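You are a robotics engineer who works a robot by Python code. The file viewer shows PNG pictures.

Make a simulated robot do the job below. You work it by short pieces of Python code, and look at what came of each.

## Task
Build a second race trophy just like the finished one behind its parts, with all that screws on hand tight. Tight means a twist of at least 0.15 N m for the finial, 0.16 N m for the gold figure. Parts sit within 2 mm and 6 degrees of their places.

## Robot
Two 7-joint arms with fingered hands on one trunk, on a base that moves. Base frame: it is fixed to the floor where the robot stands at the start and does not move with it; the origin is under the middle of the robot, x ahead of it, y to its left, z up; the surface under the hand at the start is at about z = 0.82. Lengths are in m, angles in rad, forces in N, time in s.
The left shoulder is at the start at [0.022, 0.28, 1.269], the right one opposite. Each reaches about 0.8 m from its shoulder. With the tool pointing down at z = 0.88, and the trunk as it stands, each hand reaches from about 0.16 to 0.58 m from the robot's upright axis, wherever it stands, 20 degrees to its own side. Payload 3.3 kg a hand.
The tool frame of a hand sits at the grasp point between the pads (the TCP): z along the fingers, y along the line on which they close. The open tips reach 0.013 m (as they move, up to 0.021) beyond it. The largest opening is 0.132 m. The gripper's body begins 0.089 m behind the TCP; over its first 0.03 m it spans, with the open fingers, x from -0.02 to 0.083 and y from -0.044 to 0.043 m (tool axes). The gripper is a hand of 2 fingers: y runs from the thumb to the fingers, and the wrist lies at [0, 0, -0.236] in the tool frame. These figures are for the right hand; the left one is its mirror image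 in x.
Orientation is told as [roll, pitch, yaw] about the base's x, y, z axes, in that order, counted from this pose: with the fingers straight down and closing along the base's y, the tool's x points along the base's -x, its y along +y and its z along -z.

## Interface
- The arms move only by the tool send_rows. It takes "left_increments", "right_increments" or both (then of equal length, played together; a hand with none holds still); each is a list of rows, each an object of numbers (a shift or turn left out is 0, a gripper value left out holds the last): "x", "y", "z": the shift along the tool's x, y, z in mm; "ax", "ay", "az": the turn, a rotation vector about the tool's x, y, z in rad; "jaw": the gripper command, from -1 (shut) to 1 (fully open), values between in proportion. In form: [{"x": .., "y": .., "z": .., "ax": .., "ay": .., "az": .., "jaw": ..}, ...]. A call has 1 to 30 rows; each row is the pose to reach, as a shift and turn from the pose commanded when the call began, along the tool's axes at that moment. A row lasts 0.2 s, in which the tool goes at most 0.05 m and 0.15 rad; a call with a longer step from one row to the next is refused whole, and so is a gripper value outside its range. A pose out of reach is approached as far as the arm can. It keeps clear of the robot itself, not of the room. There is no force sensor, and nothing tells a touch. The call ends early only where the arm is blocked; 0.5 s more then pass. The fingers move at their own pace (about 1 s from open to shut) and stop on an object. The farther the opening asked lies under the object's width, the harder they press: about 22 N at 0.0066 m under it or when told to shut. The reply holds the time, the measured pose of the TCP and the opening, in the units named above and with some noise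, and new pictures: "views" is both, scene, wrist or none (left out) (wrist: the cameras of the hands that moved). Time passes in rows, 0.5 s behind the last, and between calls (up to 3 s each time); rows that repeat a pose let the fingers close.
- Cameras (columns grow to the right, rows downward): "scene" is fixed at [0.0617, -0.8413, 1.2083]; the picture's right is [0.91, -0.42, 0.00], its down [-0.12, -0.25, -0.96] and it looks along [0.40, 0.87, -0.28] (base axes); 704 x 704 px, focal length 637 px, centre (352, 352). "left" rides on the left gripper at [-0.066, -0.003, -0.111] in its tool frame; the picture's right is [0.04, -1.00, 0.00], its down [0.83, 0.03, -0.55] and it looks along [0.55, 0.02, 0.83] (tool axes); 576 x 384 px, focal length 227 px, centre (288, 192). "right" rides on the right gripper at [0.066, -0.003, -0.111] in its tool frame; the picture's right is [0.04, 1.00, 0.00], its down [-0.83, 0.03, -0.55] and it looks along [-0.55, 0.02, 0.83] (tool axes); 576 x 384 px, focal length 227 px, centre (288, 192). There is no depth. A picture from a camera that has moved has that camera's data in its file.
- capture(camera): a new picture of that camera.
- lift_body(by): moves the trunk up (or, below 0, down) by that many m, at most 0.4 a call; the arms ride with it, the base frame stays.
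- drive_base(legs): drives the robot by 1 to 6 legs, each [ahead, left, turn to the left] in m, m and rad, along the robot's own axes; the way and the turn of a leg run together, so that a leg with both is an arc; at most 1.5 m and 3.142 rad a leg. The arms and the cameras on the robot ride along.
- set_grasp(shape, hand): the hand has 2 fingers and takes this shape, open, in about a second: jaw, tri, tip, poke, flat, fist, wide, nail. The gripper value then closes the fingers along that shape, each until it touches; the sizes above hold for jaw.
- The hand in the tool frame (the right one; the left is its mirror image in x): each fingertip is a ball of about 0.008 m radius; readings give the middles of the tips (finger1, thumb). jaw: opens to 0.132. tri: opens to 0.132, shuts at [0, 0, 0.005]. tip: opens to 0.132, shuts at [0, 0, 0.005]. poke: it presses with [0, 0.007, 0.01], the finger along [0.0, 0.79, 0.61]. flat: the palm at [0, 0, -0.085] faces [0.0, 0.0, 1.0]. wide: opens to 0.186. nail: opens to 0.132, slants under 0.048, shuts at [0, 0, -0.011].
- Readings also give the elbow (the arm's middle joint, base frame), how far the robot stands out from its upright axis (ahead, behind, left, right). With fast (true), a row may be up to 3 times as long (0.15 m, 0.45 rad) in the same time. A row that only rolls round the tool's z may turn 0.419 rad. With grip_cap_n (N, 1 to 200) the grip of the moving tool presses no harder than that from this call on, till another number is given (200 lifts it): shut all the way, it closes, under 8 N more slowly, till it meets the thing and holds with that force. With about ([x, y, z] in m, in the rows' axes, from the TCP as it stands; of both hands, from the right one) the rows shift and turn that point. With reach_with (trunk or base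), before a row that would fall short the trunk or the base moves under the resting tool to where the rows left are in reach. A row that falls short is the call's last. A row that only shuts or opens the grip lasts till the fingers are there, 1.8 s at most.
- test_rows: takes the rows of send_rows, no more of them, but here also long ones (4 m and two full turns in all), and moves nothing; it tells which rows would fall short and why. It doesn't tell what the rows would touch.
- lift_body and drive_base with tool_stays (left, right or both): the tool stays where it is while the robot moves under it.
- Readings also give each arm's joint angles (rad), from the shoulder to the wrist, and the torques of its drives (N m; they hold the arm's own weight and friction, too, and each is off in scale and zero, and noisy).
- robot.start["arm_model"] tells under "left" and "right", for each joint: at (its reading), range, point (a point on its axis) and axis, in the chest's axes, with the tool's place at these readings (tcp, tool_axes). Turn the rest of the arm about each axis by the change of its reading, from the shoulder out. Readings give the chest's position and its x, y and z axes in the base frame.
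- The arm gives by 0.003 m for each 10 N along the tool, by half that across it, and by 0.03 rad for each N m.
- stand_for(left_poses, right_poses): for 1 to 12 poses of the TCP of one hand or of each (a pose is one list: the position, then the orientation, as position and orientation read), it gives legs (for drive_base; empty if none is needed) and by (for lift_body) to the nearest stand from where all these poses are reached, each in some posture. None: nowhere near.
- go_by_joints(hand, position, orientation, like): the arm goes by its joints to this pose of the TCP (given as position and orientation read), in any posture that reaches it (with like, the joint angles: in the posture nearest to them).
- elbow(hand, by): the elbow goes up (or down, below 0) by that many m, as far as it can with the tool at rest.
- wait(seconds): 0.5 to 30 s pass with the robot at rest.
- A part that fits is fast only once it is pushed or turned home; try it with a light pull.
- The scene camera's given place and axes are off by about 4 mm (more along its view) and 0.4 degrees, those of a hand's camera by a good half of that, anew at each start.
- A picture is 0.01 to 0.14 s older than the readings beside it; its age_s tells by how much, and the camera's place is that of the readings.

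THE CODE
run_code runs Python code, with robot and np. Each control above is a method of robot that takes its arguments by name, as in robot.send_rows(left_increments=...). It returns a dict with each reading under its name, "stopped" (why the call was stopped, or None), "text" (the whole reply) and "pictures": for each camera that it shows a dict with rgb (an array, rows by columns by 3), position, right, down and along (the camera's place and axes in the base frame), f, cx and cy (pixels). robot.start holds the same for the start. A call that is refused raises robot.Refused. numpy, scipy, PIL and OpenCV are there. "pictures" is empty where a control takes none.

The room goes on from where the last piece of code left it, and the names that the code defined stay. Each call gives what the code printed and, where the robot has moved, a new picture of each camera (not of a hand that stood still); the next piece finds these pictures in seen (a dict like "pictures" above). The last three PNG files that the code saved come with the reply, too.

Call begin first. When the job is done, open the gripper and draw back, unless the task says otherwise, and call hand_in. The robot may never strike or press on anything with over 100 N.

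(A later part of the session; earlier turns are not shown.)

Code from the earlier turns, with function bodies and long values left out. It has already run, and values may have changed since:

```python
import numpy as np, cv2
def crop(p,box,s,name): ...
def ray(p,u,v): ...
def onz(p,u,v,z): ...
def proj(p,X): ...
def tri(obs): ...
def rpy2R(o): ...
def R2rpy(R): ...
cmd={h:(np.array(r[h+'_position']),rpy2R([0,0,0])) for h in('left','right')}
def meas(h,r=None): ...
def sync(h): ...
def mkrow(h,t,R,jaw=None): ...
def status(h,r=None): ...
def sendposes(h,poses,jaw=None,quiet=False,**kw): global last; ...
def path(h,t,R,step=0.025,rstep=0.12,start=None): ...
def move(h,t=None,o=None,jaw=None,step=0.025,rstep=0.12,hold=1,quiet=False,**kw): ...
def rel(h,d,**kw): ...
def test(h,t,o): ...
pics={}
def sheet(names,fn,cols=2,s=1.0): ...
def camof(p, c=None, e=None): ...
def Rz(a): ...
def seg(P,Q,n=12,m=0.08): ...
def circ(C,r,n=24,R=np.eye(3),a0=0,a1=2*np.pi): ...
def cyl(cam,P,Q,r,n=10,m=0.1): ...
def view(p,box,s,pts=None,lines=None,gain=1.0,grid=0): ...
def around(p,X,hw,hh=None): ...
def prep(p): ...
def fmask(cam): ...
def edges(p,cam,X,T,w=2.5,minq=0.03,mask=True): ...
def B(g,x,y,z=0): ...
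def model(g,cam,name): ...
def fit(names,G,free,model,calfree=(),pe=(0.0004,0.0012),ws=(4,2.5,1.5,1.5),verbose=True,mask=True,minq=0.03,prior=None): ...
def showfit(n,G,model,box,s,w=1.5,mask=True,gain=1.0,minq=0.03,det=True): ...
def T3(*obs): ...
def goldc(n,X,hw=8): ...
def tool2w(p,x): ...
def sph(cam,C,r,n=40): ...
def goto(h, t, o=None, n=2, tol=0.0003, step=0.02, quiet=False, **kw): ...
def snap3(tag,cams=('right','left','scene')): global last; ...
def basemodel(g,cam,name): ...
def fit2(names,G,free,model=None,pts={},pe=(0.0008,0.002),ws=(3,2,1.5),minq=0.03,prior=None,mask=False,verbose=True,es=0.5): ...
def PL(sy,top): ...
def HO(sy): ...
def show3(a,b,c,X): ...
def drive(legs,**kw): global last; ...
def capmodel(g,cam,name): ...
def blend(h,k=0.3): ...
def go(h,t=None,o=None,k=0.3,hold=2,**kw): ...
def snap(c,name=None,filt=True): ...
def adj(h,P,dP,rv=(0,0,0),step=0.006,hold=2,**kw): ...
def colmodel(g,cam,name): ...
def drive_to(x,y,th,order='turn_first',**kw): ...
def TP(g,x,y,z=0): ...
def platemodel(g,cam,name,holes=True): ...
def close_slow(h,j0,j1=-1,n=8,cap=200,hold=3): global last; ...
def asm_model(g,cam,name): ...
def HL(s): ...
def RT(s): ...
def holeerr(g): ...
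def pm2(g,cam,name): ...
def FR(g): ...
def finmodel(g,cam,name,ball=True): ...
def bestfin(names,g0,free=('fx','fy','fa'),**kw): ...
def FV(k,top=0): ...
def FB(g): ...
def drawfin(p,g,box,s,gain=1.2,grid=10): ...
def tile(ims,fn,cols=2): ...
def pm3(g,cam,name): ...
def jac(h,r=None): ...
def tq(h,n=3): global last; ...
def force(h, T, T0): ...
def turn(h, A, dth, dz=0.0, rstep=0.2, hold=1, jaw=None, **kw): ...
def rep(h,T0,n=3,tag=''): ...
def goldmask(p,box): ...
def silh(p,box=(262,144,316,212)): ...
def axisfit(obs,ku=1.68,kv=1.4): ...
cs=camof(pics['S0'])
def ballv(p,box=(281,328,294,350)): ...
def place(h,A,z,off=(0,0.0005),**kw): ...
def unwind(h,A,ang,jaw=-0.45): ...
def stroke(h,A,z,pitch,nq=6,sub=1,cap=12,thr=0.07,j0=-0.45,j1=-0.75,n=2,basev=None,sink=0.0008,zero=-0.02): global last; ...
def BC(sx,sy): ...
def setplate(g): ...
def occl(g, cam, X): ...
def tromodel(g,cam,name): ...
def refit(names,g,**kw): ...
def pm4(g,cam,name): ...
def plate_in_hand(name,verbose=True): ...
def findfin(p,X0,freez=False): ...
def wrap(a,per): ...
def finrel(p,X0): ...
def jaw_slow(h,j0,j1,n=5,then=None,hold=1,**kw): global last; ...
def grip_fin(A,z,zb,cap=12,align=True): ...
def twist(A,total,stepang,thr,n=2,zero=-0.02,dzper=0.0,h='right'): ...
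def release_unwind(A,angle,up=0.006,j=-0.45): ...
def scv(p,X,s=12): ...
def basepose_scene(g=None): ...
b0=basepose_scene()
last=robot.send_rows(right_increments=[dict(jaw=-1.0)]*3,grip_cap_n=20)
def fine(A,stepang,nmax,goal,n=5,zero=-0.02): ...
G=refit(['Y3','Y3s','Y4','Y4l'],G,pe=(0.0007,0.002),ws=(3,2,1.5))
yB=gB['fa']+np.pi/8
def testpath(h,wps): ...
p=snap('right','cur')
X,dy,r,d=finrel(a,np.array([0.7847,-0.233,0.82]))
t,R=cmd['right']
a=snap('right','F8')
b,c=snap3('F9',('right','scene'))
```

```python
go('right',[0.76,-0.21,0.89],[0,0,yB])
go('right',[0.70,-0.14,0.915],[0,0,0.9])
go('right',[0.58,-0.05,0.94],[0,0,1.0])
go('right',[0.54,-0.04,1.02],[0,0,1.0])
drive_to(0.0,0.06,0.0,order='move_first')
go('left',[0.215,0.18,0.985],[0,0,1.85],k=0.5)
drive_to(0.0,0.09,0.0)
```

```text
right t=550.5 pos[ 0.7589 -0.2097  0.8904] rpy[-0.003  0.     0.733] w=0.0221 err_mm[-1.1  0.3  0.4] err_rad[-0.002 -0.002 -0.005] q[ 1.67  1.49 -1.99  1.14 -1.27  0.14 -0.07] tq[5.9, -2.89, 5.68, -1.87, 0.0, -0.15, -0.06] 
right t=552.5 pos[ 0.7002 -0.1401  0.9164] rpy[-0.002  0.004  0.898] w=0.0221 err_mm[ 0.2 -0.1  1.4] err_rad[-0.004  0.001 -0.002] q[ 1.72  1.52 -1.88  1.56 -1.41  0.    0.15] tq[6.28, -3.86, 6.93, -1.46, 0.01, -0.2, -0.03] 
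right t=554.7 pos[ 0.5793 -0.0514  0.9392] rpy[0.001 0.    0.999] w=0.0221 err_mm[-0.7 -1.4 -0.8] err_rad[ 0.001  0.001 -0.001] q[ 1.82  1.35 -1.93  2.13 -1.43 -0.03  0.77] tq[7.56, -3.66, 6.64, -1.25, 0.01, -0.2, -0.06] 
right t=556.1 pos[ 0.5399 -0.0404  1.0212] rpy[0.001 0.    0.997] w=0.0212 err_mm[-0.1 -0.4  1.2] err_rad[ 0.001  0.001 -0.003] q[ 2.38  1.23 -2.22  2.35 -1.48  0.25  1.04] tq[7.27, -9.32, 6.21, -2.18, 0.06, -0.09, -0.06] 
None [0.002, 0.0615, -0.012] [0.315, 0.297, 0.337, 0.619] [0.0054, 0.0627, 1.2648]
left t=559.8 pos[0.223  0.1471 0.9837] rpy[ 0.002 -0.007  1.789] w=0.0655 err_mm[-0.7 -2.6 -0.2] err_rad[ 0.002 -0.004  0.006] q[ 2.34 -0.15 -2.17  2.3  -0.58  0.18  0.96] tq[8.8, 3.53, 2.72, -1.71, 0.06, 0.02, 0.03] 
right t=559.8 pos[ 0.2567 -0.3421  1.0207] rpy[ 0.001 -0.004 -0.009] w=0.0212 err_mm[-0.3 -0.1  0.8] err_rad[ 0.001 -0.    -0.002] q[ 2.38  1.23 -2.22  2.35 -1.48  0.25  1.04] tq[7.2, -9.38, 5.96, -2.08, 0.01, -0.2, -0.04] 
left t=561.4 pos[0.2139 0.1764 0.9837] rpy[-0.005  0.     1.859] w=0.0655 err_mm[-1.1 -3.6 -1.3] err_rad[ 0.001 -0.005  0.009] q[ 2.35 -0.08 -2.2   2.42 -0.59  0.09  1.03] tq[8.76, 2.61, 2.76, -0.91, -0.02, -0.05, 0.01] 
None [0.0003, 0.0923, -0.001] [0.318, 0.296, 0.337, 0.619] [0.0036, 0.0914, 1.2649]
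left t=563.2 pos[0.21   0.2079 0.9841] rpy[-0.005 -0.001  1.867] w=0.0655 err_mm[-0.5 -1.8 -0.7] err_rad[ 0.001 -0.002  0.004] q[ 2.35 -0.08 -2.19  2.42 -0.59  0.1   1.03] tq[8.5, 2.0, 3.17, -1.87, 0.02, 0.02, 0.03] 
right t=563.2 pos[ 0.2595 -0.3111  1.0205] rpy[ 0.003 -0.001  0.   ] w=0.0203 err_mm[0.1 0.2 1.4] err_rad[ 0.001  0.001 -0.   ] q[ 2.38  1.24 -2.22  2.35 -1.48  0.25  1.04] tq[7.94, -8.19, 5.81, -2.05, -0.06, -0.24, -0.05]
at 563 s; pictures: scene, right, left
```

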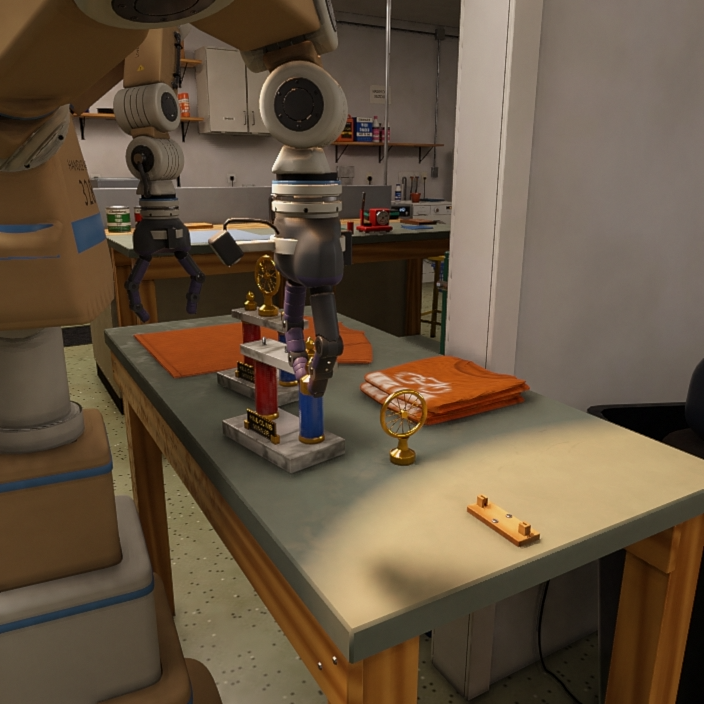

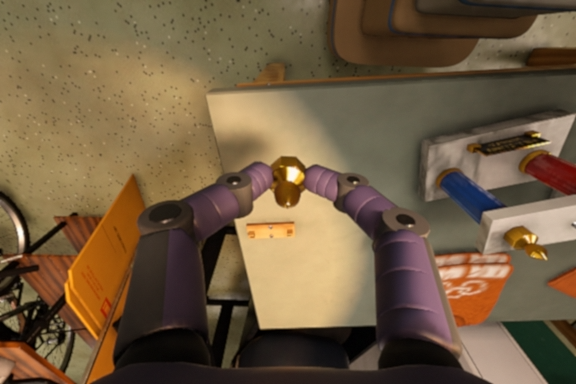

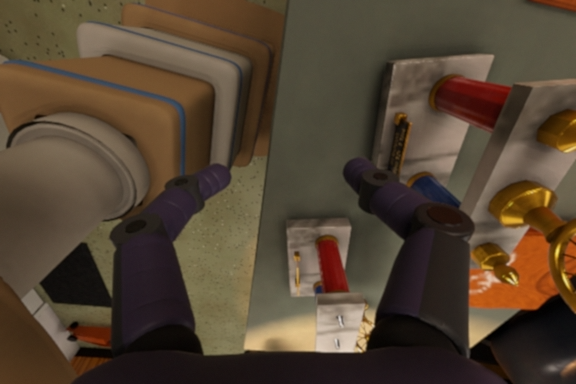

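```python
rodL=B(G,G['rx'],G['rs']);yL=np.pi+0.3
go('right',[0.30,-0.2,1.035],[0,0,0.6])
go('right',[0.32,-0.05,1.035],[0,0,1.8])
go('right',[rodL[0],rodL[1],1.03],[0,0,2.8])
go('right',[rodL[0],rodL[1],1.01],[0,0,yL],step=0.008)
go('right',[rodL[0],rodL[1],1.0],[0,0,yL],step=0.005)
go('right',[rodL[0],rodL[1],0.993],[0,0,yL],step=0.004)
go('right',[rodL[0],rodL[1],0.987],[0,0,yL],step=0.003)
a,b,c=snap3('W5')
tile([view(a,(255,140,320,215),8,grid=5,gain=1.4),view(b,around(b,rodL+[0,0,0.13],25),12,grid=5,gain=1.4),view(c,(243,300,283,352),11.5,grid=5,gain=1.4)],'b.png',3)
```

```text
right t=564.9 pos[ 0.298  -0.2003  1.0379] rpy[0.003 0.002 0.602] w=0.0203 err_mm[-2.  -0.3  2.9] err_rad[0.001 0.003 0.002] q[ 2.24  0.78 -2.08  2.3  -1.25  0.32  0.84] tq[10.74, -3.87, 5.75, -2.18, 0.12, -0.29, -0.01] 
right t=567.4 pos[ 0.3206 -0.0491  1.0369] rpy[-0.001 -0.005  1.804] w=0.0203 err_mm[0.6 0.9 1.9] err_rad[0.005 0.    0.004] q[ 2.16  0.27 -1.97  2.07 -1.1   0.37 -0.03] tq[11.84, 0.86, 5.9, -2.26, 0.1, -0.33, 0.01] 
right t=570.2 pos[0.3168 0.0351 1.0291] rpy[ 0.003 -0.001  2.796] w=0.0203 err_mm[-1.2  1.7 -0.9] err_rad[-0.002  0.002 -0.004] q[ 2.17 -0.03 -2.    1.86 -0.99  0.44 -0.9 ] tq[11.72, 3.68, 5.15, -2.65, 0.04, -0.33, 0.0] 
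right t=571.9 pos[0.3187 0.0321 1.0091] rpy[ 0.001 -0.006 -2.841] w=0.0203 err_mm[ 0.7 -1.3 -0.9] err_rad[-0.003  0.005  0.001] q[ 2.17 -0.06 -2.09  1.87 -0.88  0.41 -1.53] tq[12.54, 3.76, 5.2, -2.61, 0.03, -0.29, 0.0] 
right t=573.0 pos[0.3181 0.0338 1.0003] rpy[-0.001 -0.004 -2.843] w=0.0203 err_mm[0.1 0.4 0.3] err_rad[-0.     0.004 -0.001] q[ 2.15 -0.07 -2.1   1.87 -0.88  0.39 -1.52] tq[11.89, 2.47, 4.86, -2.82, 0.02, -0.21, -0.05] 
right t=573.9 pos[0.3165 0.0335 0.9929] rpy[ 0.007  0.002 -2.843] w=0.0203 err_mm[-1.5  0.1 -0.1] err_rad[-0.006 -0.004 -0.001] q[ 2.13 -0.08 -2.1   1.87 -0.88  0.36 -1.52] tq[11.98, 3.64, 4.91, -2.41, 0.09, -0.32, -0.01] 
right t=574.8 pos[0.3169 0.0318 0.9871] rpy[ 0.     0.005 -2.843] w=0.0203 err_mm[-1.1 -1.6  0.1] err_rad[ 0.001 -0.005 -0.001] q[ 2.12 -0.07 -2.11  1.88 -0.87  0.34 -1.52] tq[11.94, 2.04, 5.04, -2.76, 0.04, -0.32, -0.03]
at 575 s; pictures: scene, right, b.png
```

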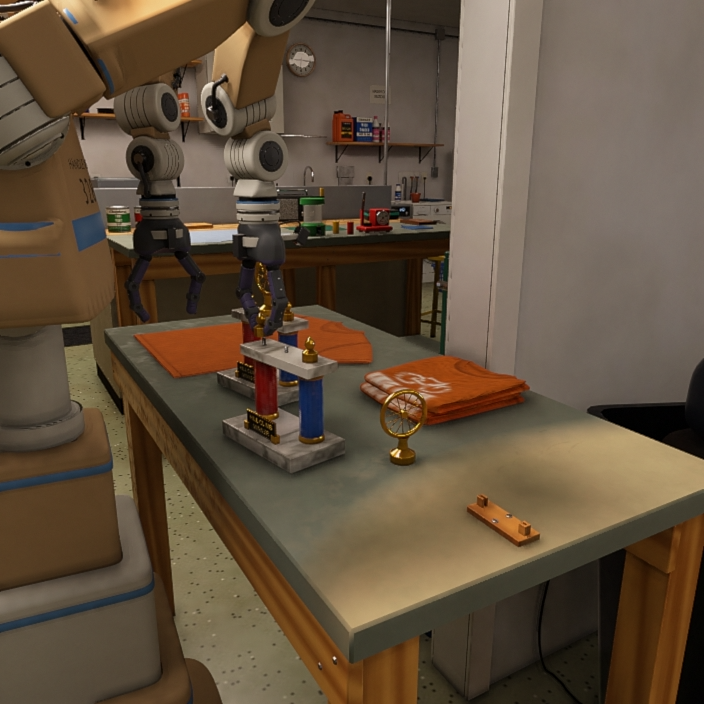

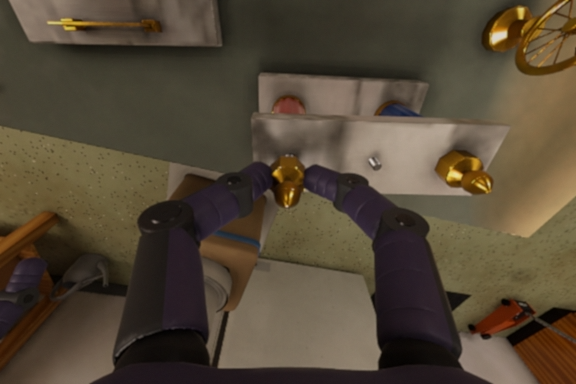

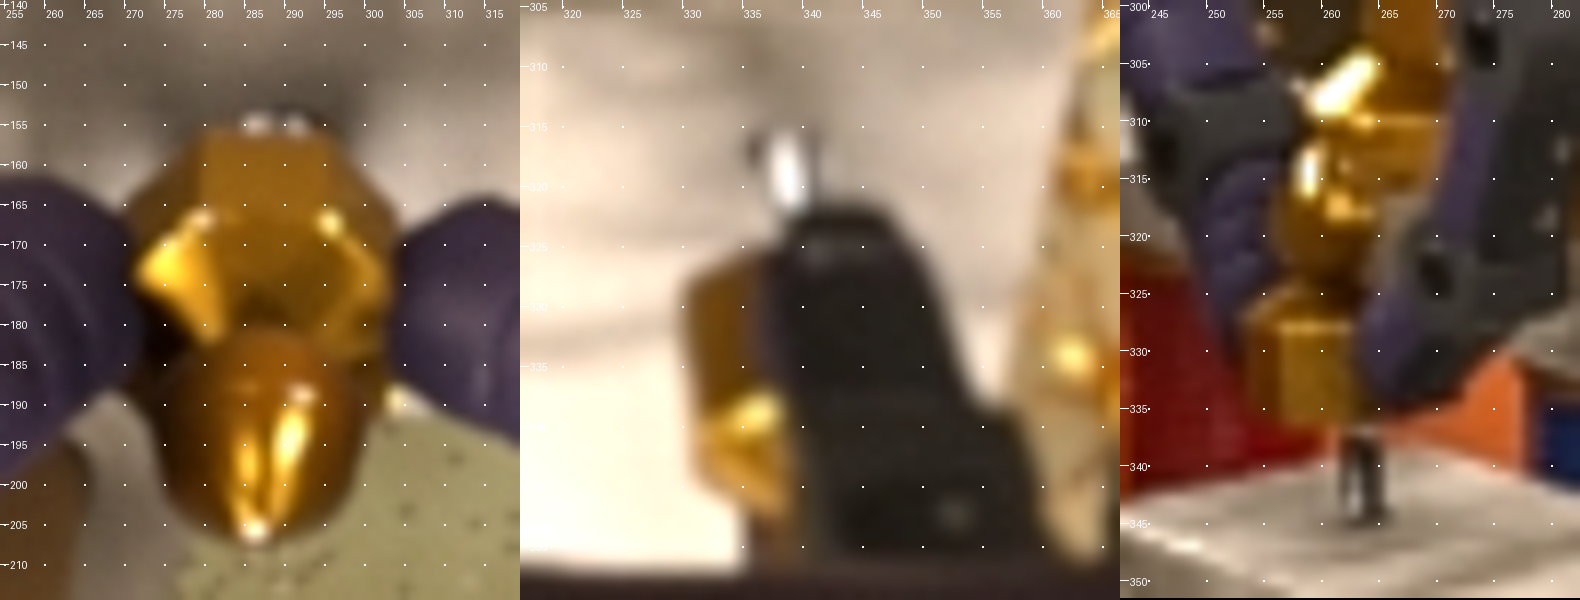

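```python
pts={'W5r':[(FV(1),280,155.6),(FV(0),294.7,155.8),(FV(-1),304,165),(FV(2),269.8,164.8),(FB,286.6,193.6)],'W5s':[(FB,260.6,319)]}
gW=fit2(['W5r','W5s'],dict(G,fx=rodL[0],fy=rodL[1],fz=0.972,fa=0.3-np.pi/8,f1=0,f2=0),['fx','fy','fz','fa','f1','f2'],pm3,pts,pe=(0.001,0.003))
print((np.array([gW['fx'],gW['fy'],gW['fz']])-RT(1)(G))*1000, proj(camof(pics['W5s']),RT(1)(G)),proj(camof(pics['W5r']),B(G,G['rx'],G['rs'],0.1145)))
tile([drawfin(pics['W5r'],gW,(255,140,320,215),9),drawfin(pics['W5s'],gW,(243,303,283,352),14),showfit('W5r',gW,pm3,(230,90,520,210),2.4,mask=False)],'b.png',3)
```

```text
{'fx': (0.3158, 0.0003), 'fy': (0.0341, 0.0003), 'fz': (0.971, 0.0005), 'fa': (-0.0684, 0.0186), 'f1': (-0.0004, 0.0126), 'f2': (-0.0259, 0.0132)}
W5r 38 med 0.23 e [ 0.1  0.6 -0.2 -0.8 -0.2 -2.3] pts [ 0.1  0.2 -0.5  0.2 -0.4 -0.1  0.7 -0.3 -0.   0.1]
W5s 0 med None e [0. 0. 0. 0. 0. 0.] pts [ 0.3 -0.1]
[-2.1897  0.6794  3.9704] [263.5595 337.8176] [288.9984 158.3611]
at 575 s; pictures: b.png
```

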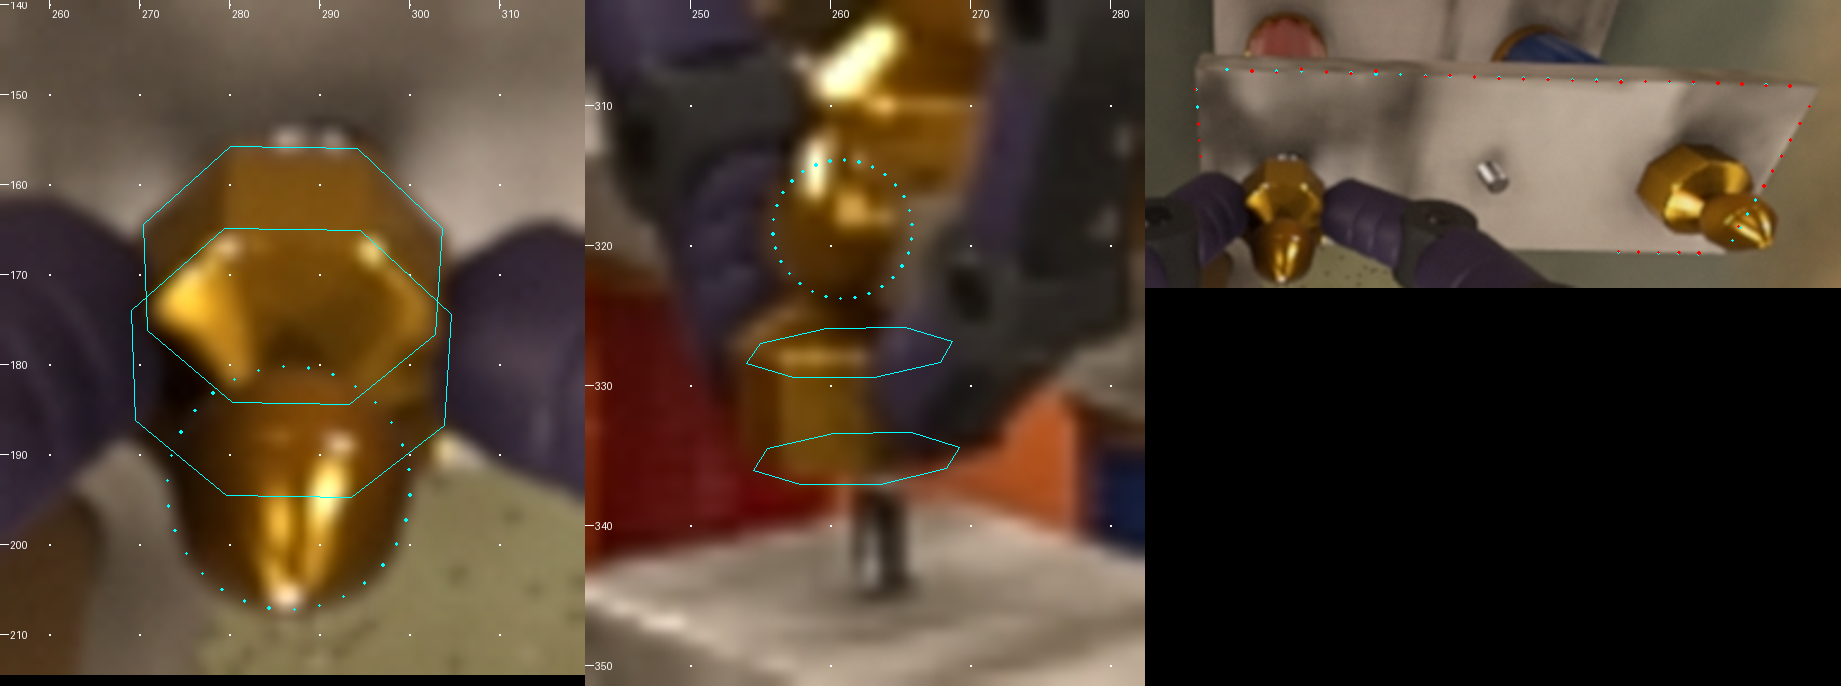

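```python
rel('right',[0.0027,-0.0006,-0.001],step=0.001,hold=2)
a,b,c=snap3('W6')
tile([view(a,(255,140,320,215),8,grid=5,gain=1.4),view(b,around(b,rodL+[0,0,0.13],25),12,grid=5,gain=1.4),view(c,(243,300,283,352),11.5,grid=5,gain=1.4)],'b.png',3)
```

```text
right t=576.6 pos[0.3212 0.0324 0.9855] rpy[ 0.     0.005 -2.843] w=0.0203 err_mm[ 0.8  0.1 -0.5] err_rad[ 0.001 -0.003 -0.001] q[ 2.11 -0.07 -2.12  1.86 -0.87  0.34 -1.53] tq[12.23, 2.21, 5.02, -2.79, -0.02, -0.18, -0.05]
at 577 s; pictures: scene, b.png
```

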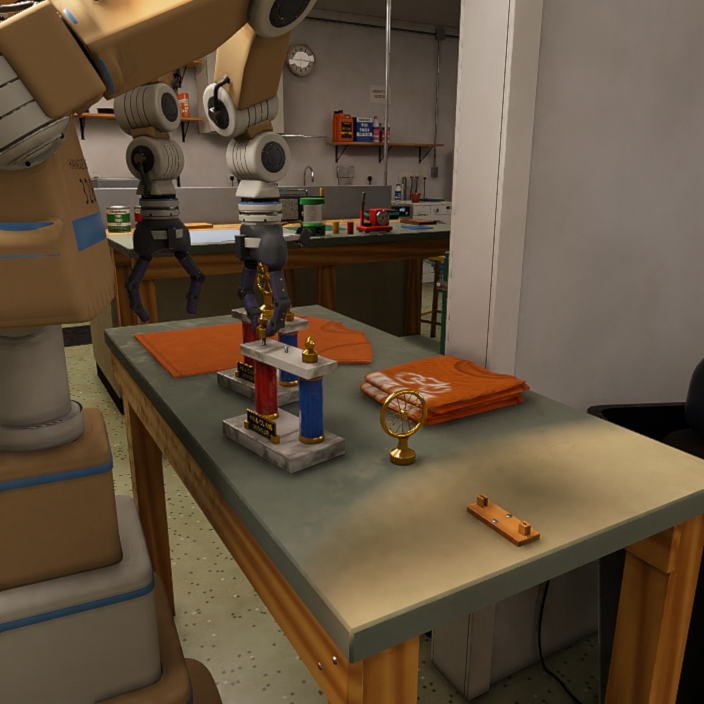

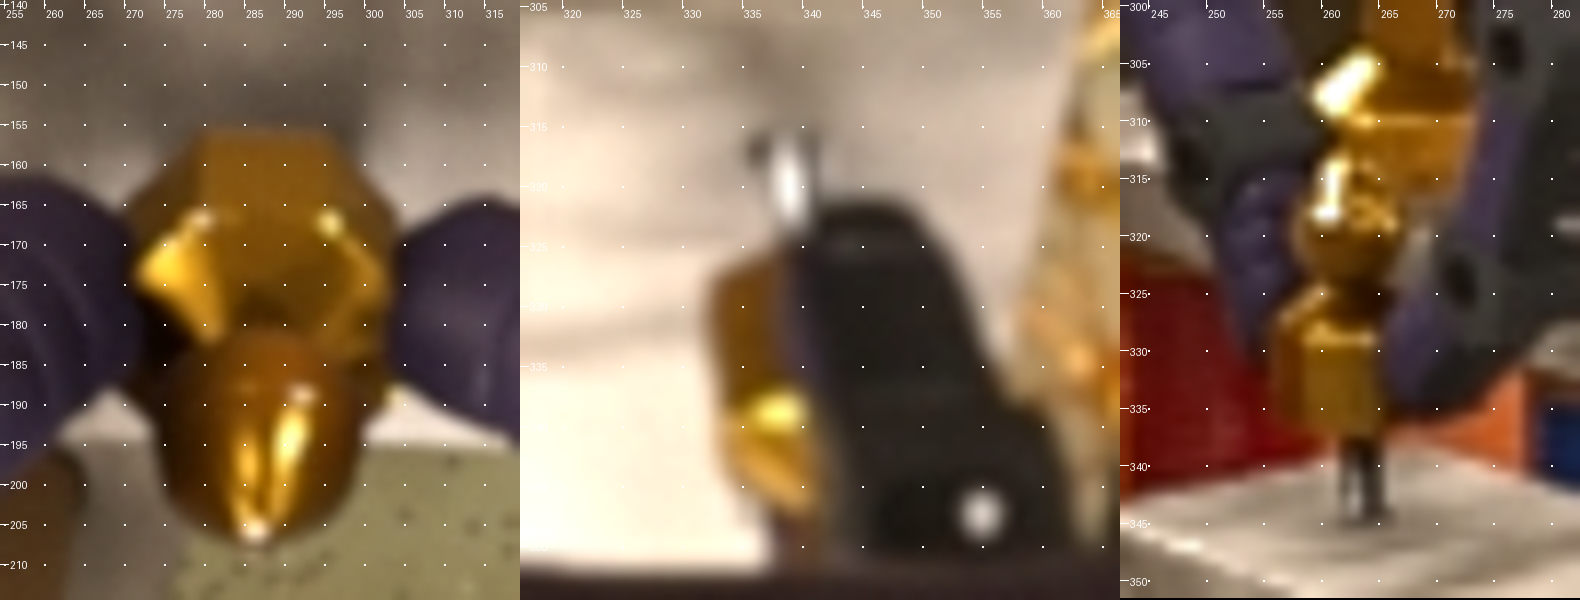

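```python
rel('right',[0.0003,0,-0.002],step=0.001,hold=1,quiet=True)
T0=tq('right',5);print(T0)
for i in range(13):
    rel('right',[0,0,-0.001 if i<6 else -0.0007],hold=1,quiet=True);F=force('right',tq('right',3),T0);print(round(cmd['right'][0][2],4),last['right_position'],F)
    if F[0][2]>2.5 or np.linalg.norm(F[0][:2])>3: break
a,c=snap3('W7',('right','scene'));plate_in_hand('W7r')
tile([view(a,(255,140,320,215),8,grid=5,gain=1.4),view(c,(243,305,283,357),11.5,grid=5,gain=1.4)],'b.png',3)
```

```text
[12.396  2.962  5.036 -2.522  0.036 -0.266 -0.04 ]
0.983 [0.3203, 0.0337, 0.9839] (array([ 0.1,  0.1, -0.7]), 0.003)
0.982 [0.3212, 0.0319, 0.9816] (array([ 0.1,  0.1, -0.6]), 0.01)
0.981 [0.3208, 0.0335, 0.981] (array([-0. , -0.1, -0.1]), 0.01)
0.98 [0.3207, 0.0325, 0.9795] (array([ 0. , -0.1, -0. ]), 0.007)
0.979 [0.3211, 0.0332, 0.9785] (array([-0.2, -0.5, -0.1]), 0.01)
0.978 [0.321, 0.0328, 0.9782] (array([-0.1, -0.2, -0.5]), 0.017)
0.9773 [0.321, 0.0328, 0.9782] (array([-0. , -0.1, -0.6]), 0.007)
0.9766 [0.3213, 0.0325, 0.9769] (array([ 0.2,  0.1, -2. ]), 0.023)
0.9759 [0.3214, 0.0327, 0.9767] (array([-0.5, -1.4, -0.1]), -0.003)
0.9752 [0.3215, 0.0328, 0.9764] (array([-1. , -2.1,  3.1]), 0.0)
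plate seen minus model mm [-0.4 -0.5  0.1] 0.0021 TCP above plate 0.0181
at 596 s; pictures: scene, right, b.png
```

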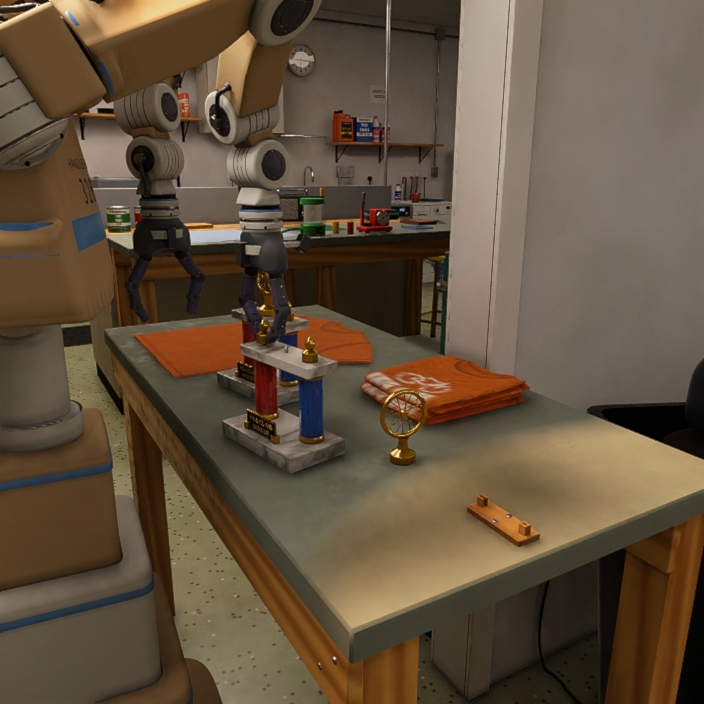

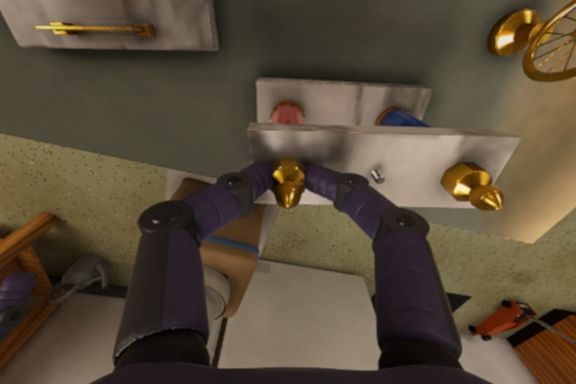

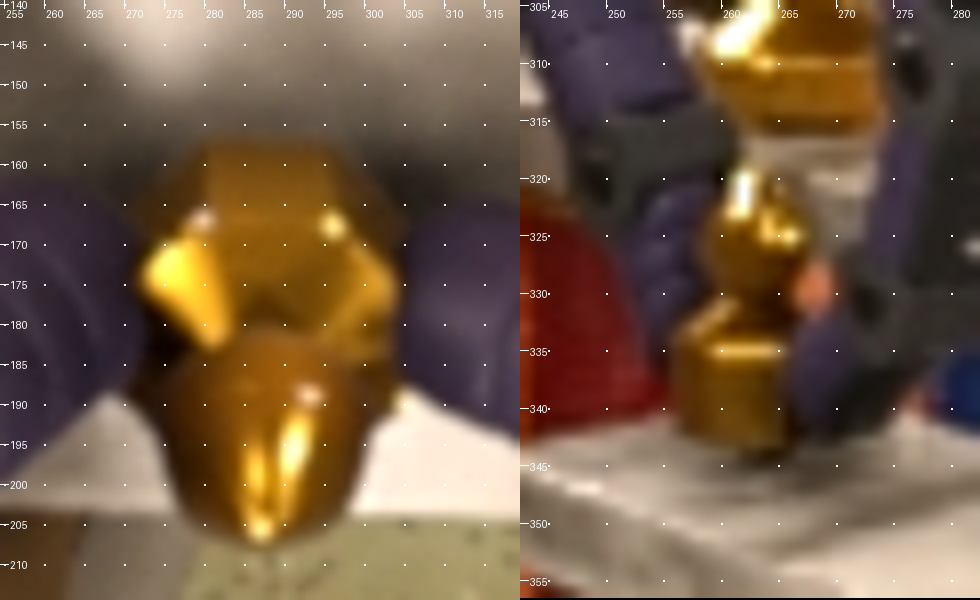

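```python
for n in('W3r','W7r','W6r'):
    t,R=pics[n]['tool'];print(n,finrel(pics[n],np.array([t[0],t[1],t[2]-0.0138])))
rel('right',[-0.0002,-0.0005,0.0002],hold=1,quiet=True)
t,R=cmd['right'];A=t+R@np.array([-0.0019,-0.0009,0]);print(t,A,rodL)
for i in range(5):
    turn('right',A,-np.pi/4,-0.000125)
    T=tq('right',3);F=force('right',T,T0);print(i,last['right_joint angles'][6],F,np.round(T,2))
    if abs(F[1])>0.1 or np.hypot(T[4],T[5]+0.22)/0.24>5.5: break
    d=np.r_[F[0][:2],0]*0.00012;A=A+d;rel('right',d,hold=0,quiet=True)
print(A)
a,c=snap3('W8',('right','scene'))
tile([view(a,(255,140,320,215),8,grid=5,gain=1.4),view(c,(243,305,283,357),11.5,grid=5,gain=1.4)],'b.png',3)
```

```text
W3r (array([ 0.3218, -0.0656,  0.9605]), np.float64(0.03288862197981102), 0.49432229074119904, array([-0.0007, -0.0007,  0.0138]))
W7r (array([0.3191, 0.0325, 0.9614]), np.float64(0.01808290325334516), 0.33588558942550417, array([-0.0015, -0.0007,  0.0138]))
W6r (array([0.319 , 0.033 , 0.9722]), np.float64(-0.004798427794524773), 0.580311059042723, array([-0.0011, -0.001 ,  0.0138]))
[0.3205 0.0318 0.9754] [0.3184 0.0321 0.9754] [0.318  0.0334 0.8425]
0 -0.789 (array([-0.7,  0.2,  1.5]), 0.013) [11.87  2.01  4.86 -2.26 -0.13 -0.46 -0.03]
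1 -0.033 (array([-1. ,  1.7, -2.7]), 0.007) [12.94  2.15  5.21 -2.31 -0.59 -0.46 -0.03]
2 0.737 (array([-0.4,  2.4, -3.8]), 0.02) [13.17  1.73  5.29 -2.   -0.76 -0.32 -0.02]
3 1.506 (array([ 1.6,  2.6, -4.7]), 0.013) [12.44  1.52  5.58 -1.66 -0.66  0.18 -0.03]
4 2.293 (array([ 0.9, -0.4, -3.9]), 0.0) [12.66  1.21  6.39 -2.02  0.15 -0.16 -0.04]
[0.3184 0.0329 0.9754]
at 609 s; pictures: scene, right, b.png
```

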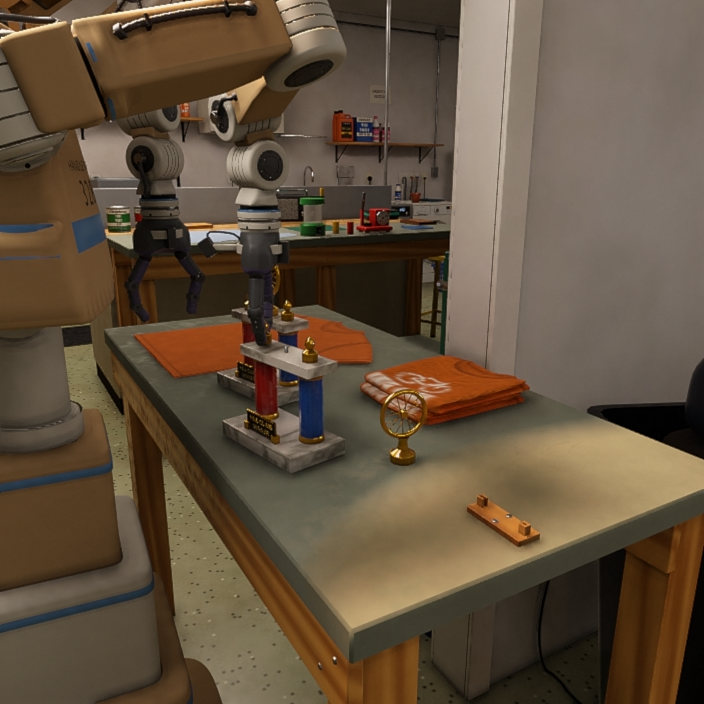

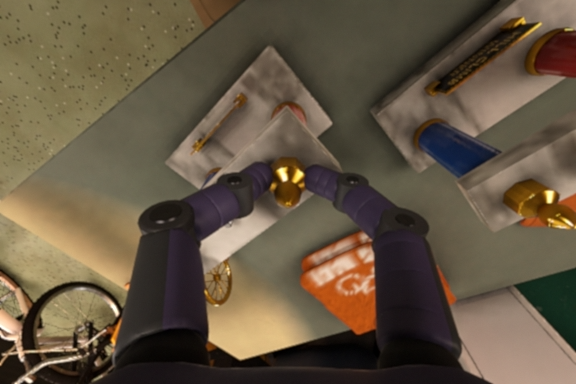

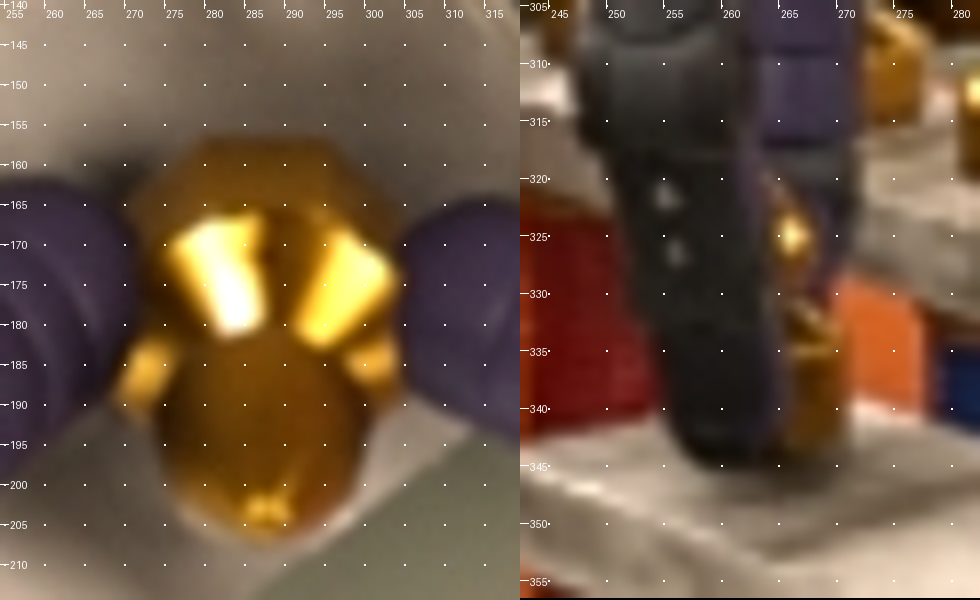

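```python
T1=tq('right',4);rel('right',[0,0,0.0015],hold=1,quiet=True);print('pull',force('right',tq('right',4),T1));rel('right',[0,0,-0.0015],hold=1,quiet=True)
release_unwind(A,0)
R=cmd['right'][1];move('right',[A[0],A[1],cmd['right'][0][2]],quiet=True)
Xs=[];ys=[];hs=[]
for i in range(7):
    if i: turn('right',A,np.pi/4,0,rstep=0.4)
    p=snap('right','X%d'%i);X,dy,r,d=finrel(p,np.array([A[0],A[1],0.9612]));g=plate_in_hand('X%d'%i,False);hs.append(g['tz'])
    print(last['right_joint angles'][6],X,round(dy,2),round(r,2),round(g['tz'],4));Xs.append(X);ys.append(R2rpy(p['tool'][1])[2])
M=np.vstack([[[1,0,-np.cos(y),-np.sin(y)],[0,1,-np.sin(y),np.cos(y)]] for y in ys]);x=np.linalg.lstsq(M,np.array(Xs)[:,:2].ravel(),rcond=None)[0];print(x,np.median(hs))
tile([view(p,(255,135,320,210),6.7,gain=1.3,grid=10),scv(snap('scene'),[A[0],A[1],0.957])],'b.png',3)
for z in(0.957,0.961):
    g=dict(G,fx=rodL[0],fy=rodL[1],fz=z,fa=0);print(z,proj(cs,FB(g)),max(proj(cs,FV(k)(g))[1] for k in range(8)))
```

```text
pull (array([ 0.9, -1. , -2.8]), 0.013)
2.285 [0.3174 0.0328 0.9612] 0.02 1.38 0.9568
1.527 [0.3173 0.0327 0.9612] -0.01 0.66 0.9564
0.791 [0.3177 0.0326 0.9612] -0.01 0.63 0.9566
0.044 [0.3183 0.0327 0.9612] -0.01 0.53 0.9565
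-0.693 [0.3194 0.0327 0.9612] 0.02 0.52 0.9553
-1.484 [0.3198 0.033  0.9612] -0.04 0.46 0.9572
-2.267 [0.3189 0.0335 0.9612] 0.02 0.6 0.9575
[0.3184 0.033  0.0009 0.0001] 0.9565524721796824
0.957 [263.2283 328.0907] 346.2599062542071
0.961 [263.1381 325.4412] 343.62390439290016
at 623 s; pictures: scene, right, b.png
```

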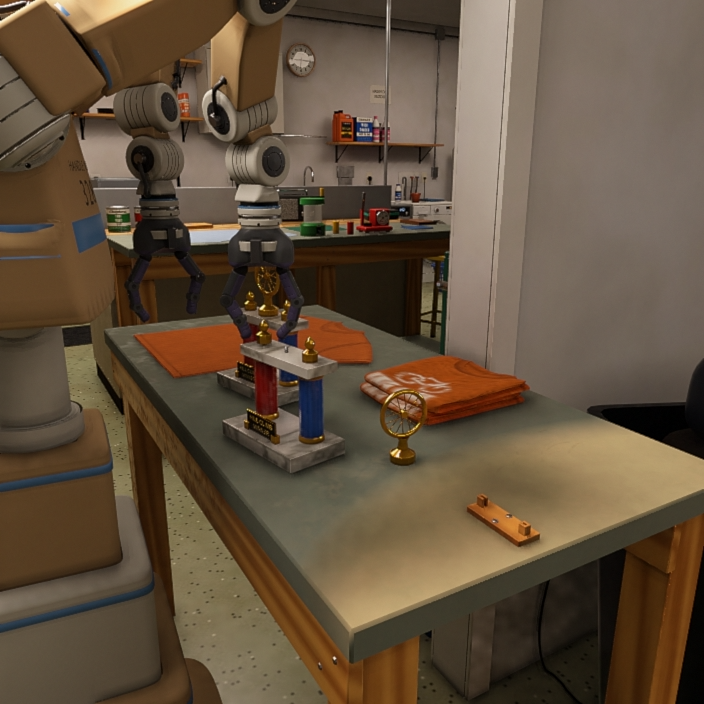

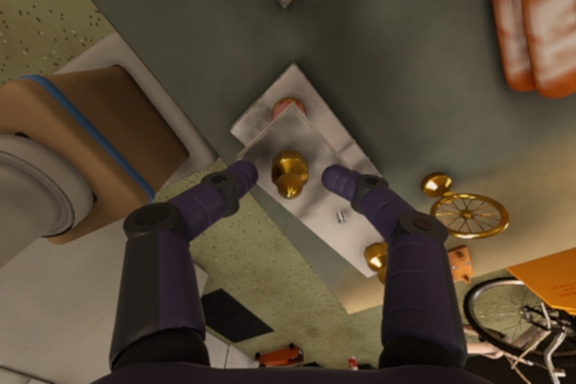

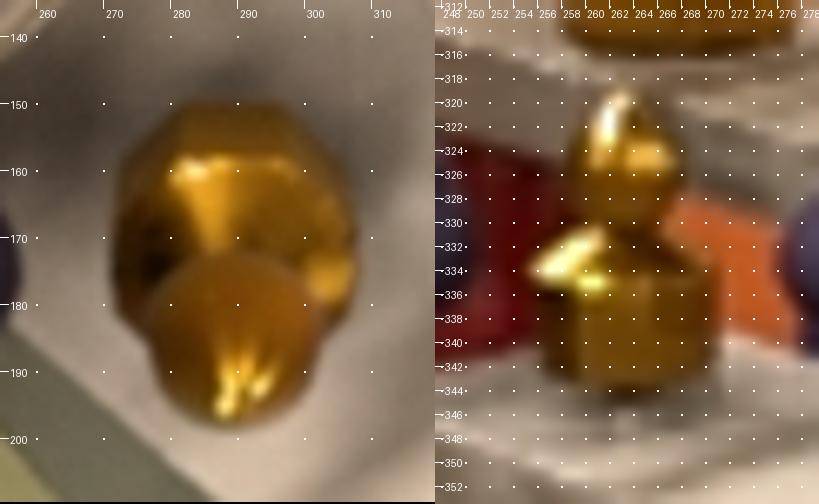

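```python
def grip_fin(A,z,zb,cap=12):
    p=snap('right','cur');X,dy,r,d=finrel(p,np.array([A[0],A[1],zb]));X=X-p['tool'][1]@np.array([0.0008,0,0])
    print('finial at',X,'facet',round(dy,3),'fit',round(r,2))
    assert np.linalg.norm(X[:2]-A[:2])<0.002 and r<1.5,'finial not where expected'
    A=np.r_[A[:2]*0.8+X[:2]*0.2,0]
    R=Rz(dy*0.7)@cmd['right'][1];t=np.array([A[0],A[1],z])+R@np.array([0,0.0004,0])
    move('right',t,R,step=0.002,hold=1,quiet=True)
    jaw_slow('right',-0.45,-0.75,5,then=-1,grip_cap_n=cap)
    assert 0.016<last['right_gripper_width']<0.026,last['right_gripper_width']
    return A
A=np.array([0.3184,0.0330,0]);zb=0.9610;ims=[]
for s in range(4):
    z=max(0.9737,zb+0.0148)
    A=grip_fin(A,z,zb)
    d,tight=twist(A,6*np.pi/4,np.pi/6,0.06,dzper=min(0.001,(z-0.9733)/0.75))
    if tight: break
    release_unwind(A,d);zb-=0.00075
    print('base',np.round((basepose_scene()-b0)*1000,1));ims.append(scv(pics['tmpS'],[A[0],A[1],0.957],10))
tile(ims+[view(snap('right'),(255,135,320,210),5.6,gain=1.3,grid=10)],'b.png',5)
```

```text
finial at [0.3185 0.0327 0.961 ] facet 0.013 fit 0.58
turned 4.71 q7 2.271 w 0.0203 tw [-0.01 -0.02 -0.01  0.02 -0.02 -0.03 -0.04  0.    0.02] side [1.4 1.2 2.5 3.8 3.2 3.1 2.6 2.2 3.3]
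base [ 0.2  0.1 -3.3]
finial at [0.3183 0.0331 0.9602] facet 0.046 fit 0.6
turned 4.71 q7 2.243 w 0.0195 tw [ 0.02 -0.02 -0.01  0.02 -0.02  0.   -0.02 -0.01 -0.03] side [1.  2.7 1.9 3.7 4.2 3.1 2.4 1.8 2.7]
base [ 0.5  0.  -6.2]
finial at [0.3188 0.033  0.9595] facet 0.049 fit 0.61
turned 4.71 q7 2.199 w 0.0202 tw [ 0.   -0.01 -0.01 -0.02 -0.01  0.   -0.02 -0.03 -0.02] side [0.7 2.3 2.8 1.9 2.2 2.6 2.6 3.9 2.1]
base [ 0.7  0.4 -9.4]
finial at [0.3181 0.033  0.9587] facet 0.049 fit 0.64
turned 4.71 q7 2.169 w 0.021 tw [ 0.01 -0.01 -0.01 -0.04  0.02 -0.02  0.02 -0.02  0.02] side [3.  0.5 1.1 1.7 4.5 2.9 4.8 2.3 3.4]
base [ 0.7  0.2 -9.2]
at 717 s; pictures: scene, right, b.png
```

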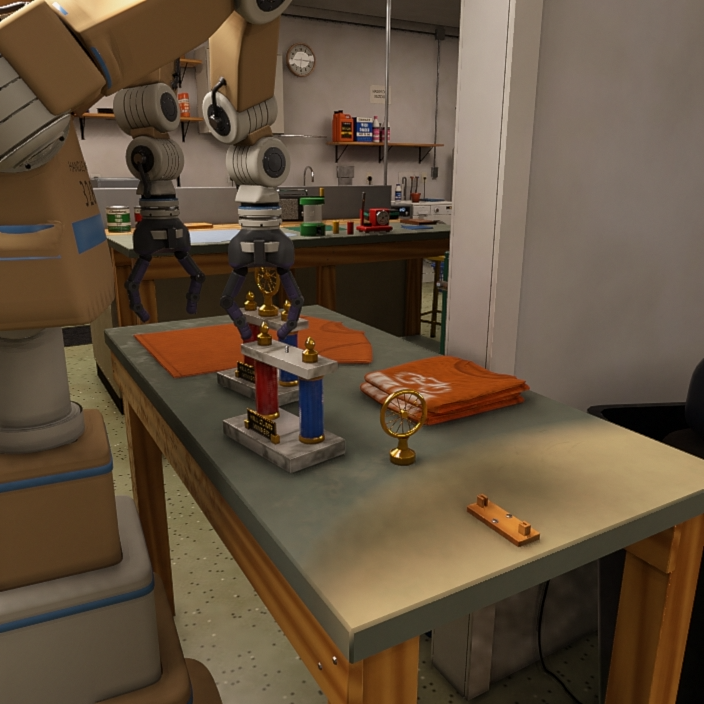

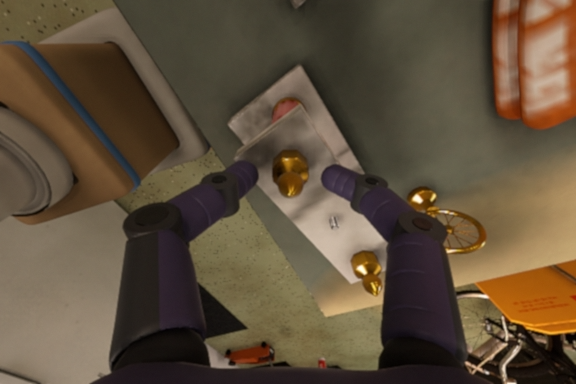

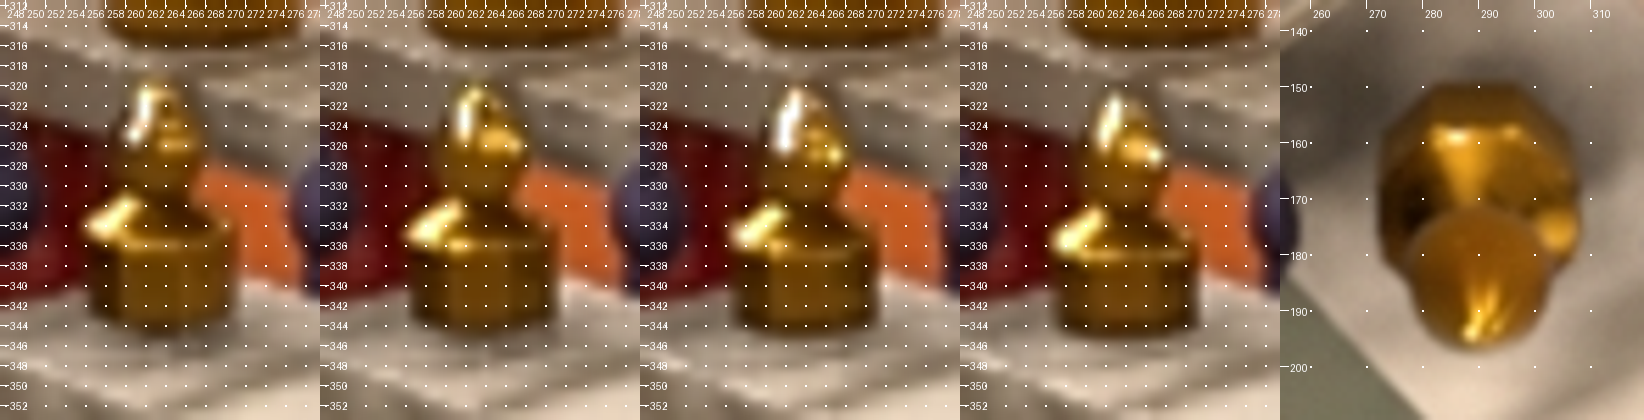

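```python
A=grip_fin(A,0.9736,0.9578)
d,tight=twist(A,6*np.pi/4,np.pi/12,0.06,dzper=0.0003)
a=snap('right')
if not tight: release_unwind(A,d)
tile([view(a,(255,140,320,215),6.7,gain=1.3,grid=10),scv(snap('scene'),[A[0],A[1],0.957])],'b.png',3)
```

```text
finial at [0.3191 0.0322 0.9578] facet 0.049 fit 0.56
confirm 0.068
turned 3.14 q7 0.571 w 0.0201 tw [-0.01  0.01 -0.02 -0.02  0.01  0.02  0.01 -0.02 -0.01  0.03  0.05  0.06] side [1.1 1.2 2.5 2.5 2.6 3.3 2.  2.9 2.8 5.5 6.1 6.3]
at 738 s; pictures: scene, right, b.png
```

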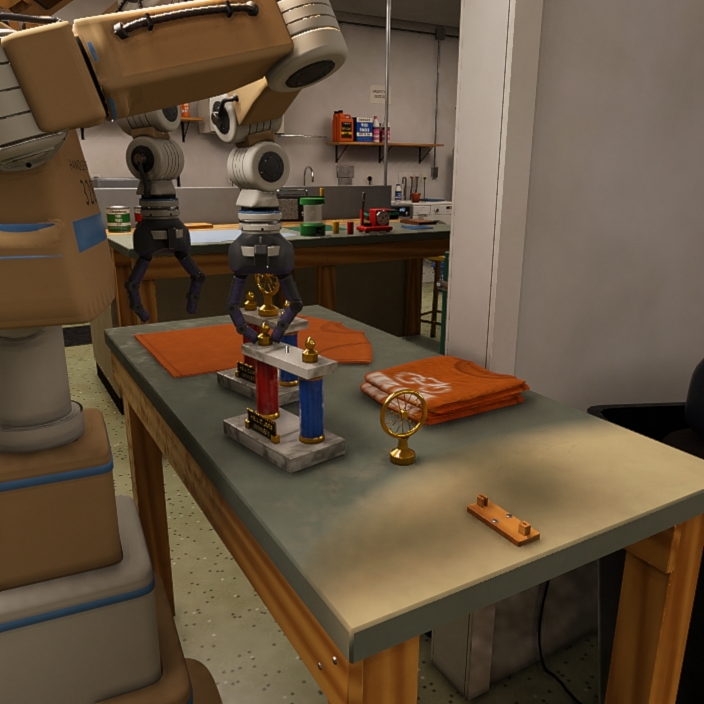

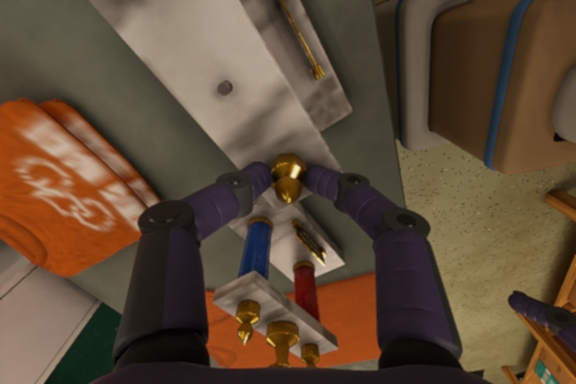

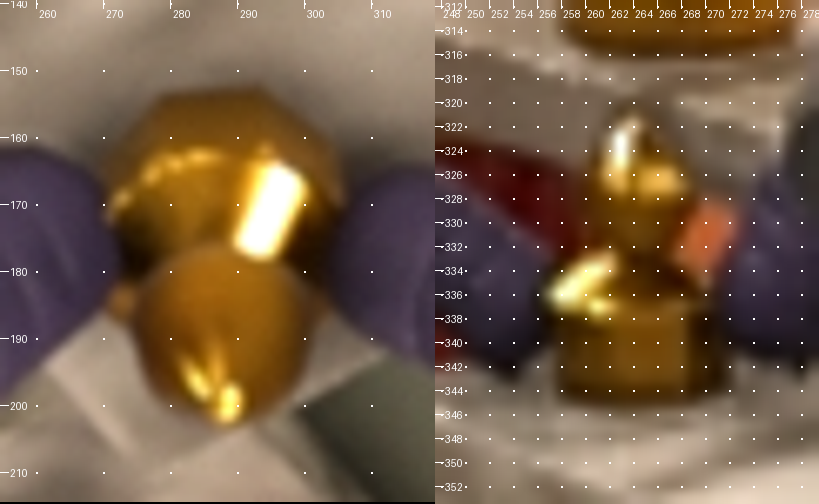

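```python
def side(T,h='right'):
    J=jac(h)[4:6,:2];return np.linalg.solve(J,-(T[4:6]-np.array([0.0,-0.23])))
def recentre(A,n=3,k=0.00016,lim=1.2):
    for i in range(n):
        F=side(tq('right',3))
        if np.linalg.norm(F)<lim: break
        d=np.r_[F*k,0];d*=min(1,0.001/np.linalg.norm(d));rel('right',d,hold=0,quiet=True);A=A+d
    return A,F
for i in range(2):
    A,F=recentre(A);print(A,F)
print('base',np.round((basepose_scene()-b0)*1000,1))
last=robot.send_rows(right_increments=[dict(jaw=-1.0)]*3,grip_cap_n=20)
def fine(A,stepang,nmax,goal,n=5,zero=-0.03):
    tot=0;b1=basepose_scene()
    for i in range(nmax):
        if last['right_joint angles'][6]>2.75: print('wrist at end');break
        turn('right',A,-stepang,0);tot+=stepang
        A,F=recentre(A,2)
        T=tq('right',n);tw=T[6]-zero;b=basepose_scene()-b1
        print(round(tot,2),'q7',last['right_joint angles'][6],'tw',round(tw,3),'side',np.round(side(T),1),'w',last['right_gripper_width'],'base',np.round(b*1000,1))
        if tw>goal or abs(b[2])>0.03: break
    return A
A=fine(A,0.2,10,0.25)
tile([view(snap('right'),(255,140,320,215),6.7,gain=1.3,grid=10),scv(snap('scene'),[A[0],A[1],0.957])],'b.png',3)
```

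```text
[0.3189 0.034  0.    ] [-0.0122  0.4859]
[0.3189 0.034  0.    ] [-0.6189 -0.5759]
base [  1.1   0.6 -14.9]
0.2 q7 0.761 tw 0.09 side [-0.8 -1. ] w 0.0198 base [ 0.   0.  -0.4]
0.4 q7 0.951 tw 0.122 side [0.1 0.8] w 0.0198 base [-0.   0.  -0.7]
0.6 q7 1.162 tw 0.15 side [-0.9 -0.9] w 0.0198 base [ 0.   0.  -0.8]
0.8 q7 1.36 tw 0.188 side [0.7 1.5] w 0.0195 base [-0.   0.  -0.8]
1.0 q7 1.562 tw 0.206 side [1.8 0.4] w 0.0193 base [-0.   0.  -1.1]
1.2 q7 1.751 tw 0.248 side [-0.4 -1.1] w 0.0193 base [-0.   0.1 -1.5]
1.4 q7 1.953 tw 0.094 side [ 3.5 -0.3] w 0.0197 base [-0.1  0.  -1.1]
1.6 q7 2.152 tw 0.13 side [ 3.2 -0.4] w 0.0185 base [-1.6  0.7 11.7]
1.8 q7 2.346 tw -0.002 side [ 1.4 -1.4] w 0.0001 base [-7.   7.4 69.7]
at 788 s; pictures: scene, right, b.png
```

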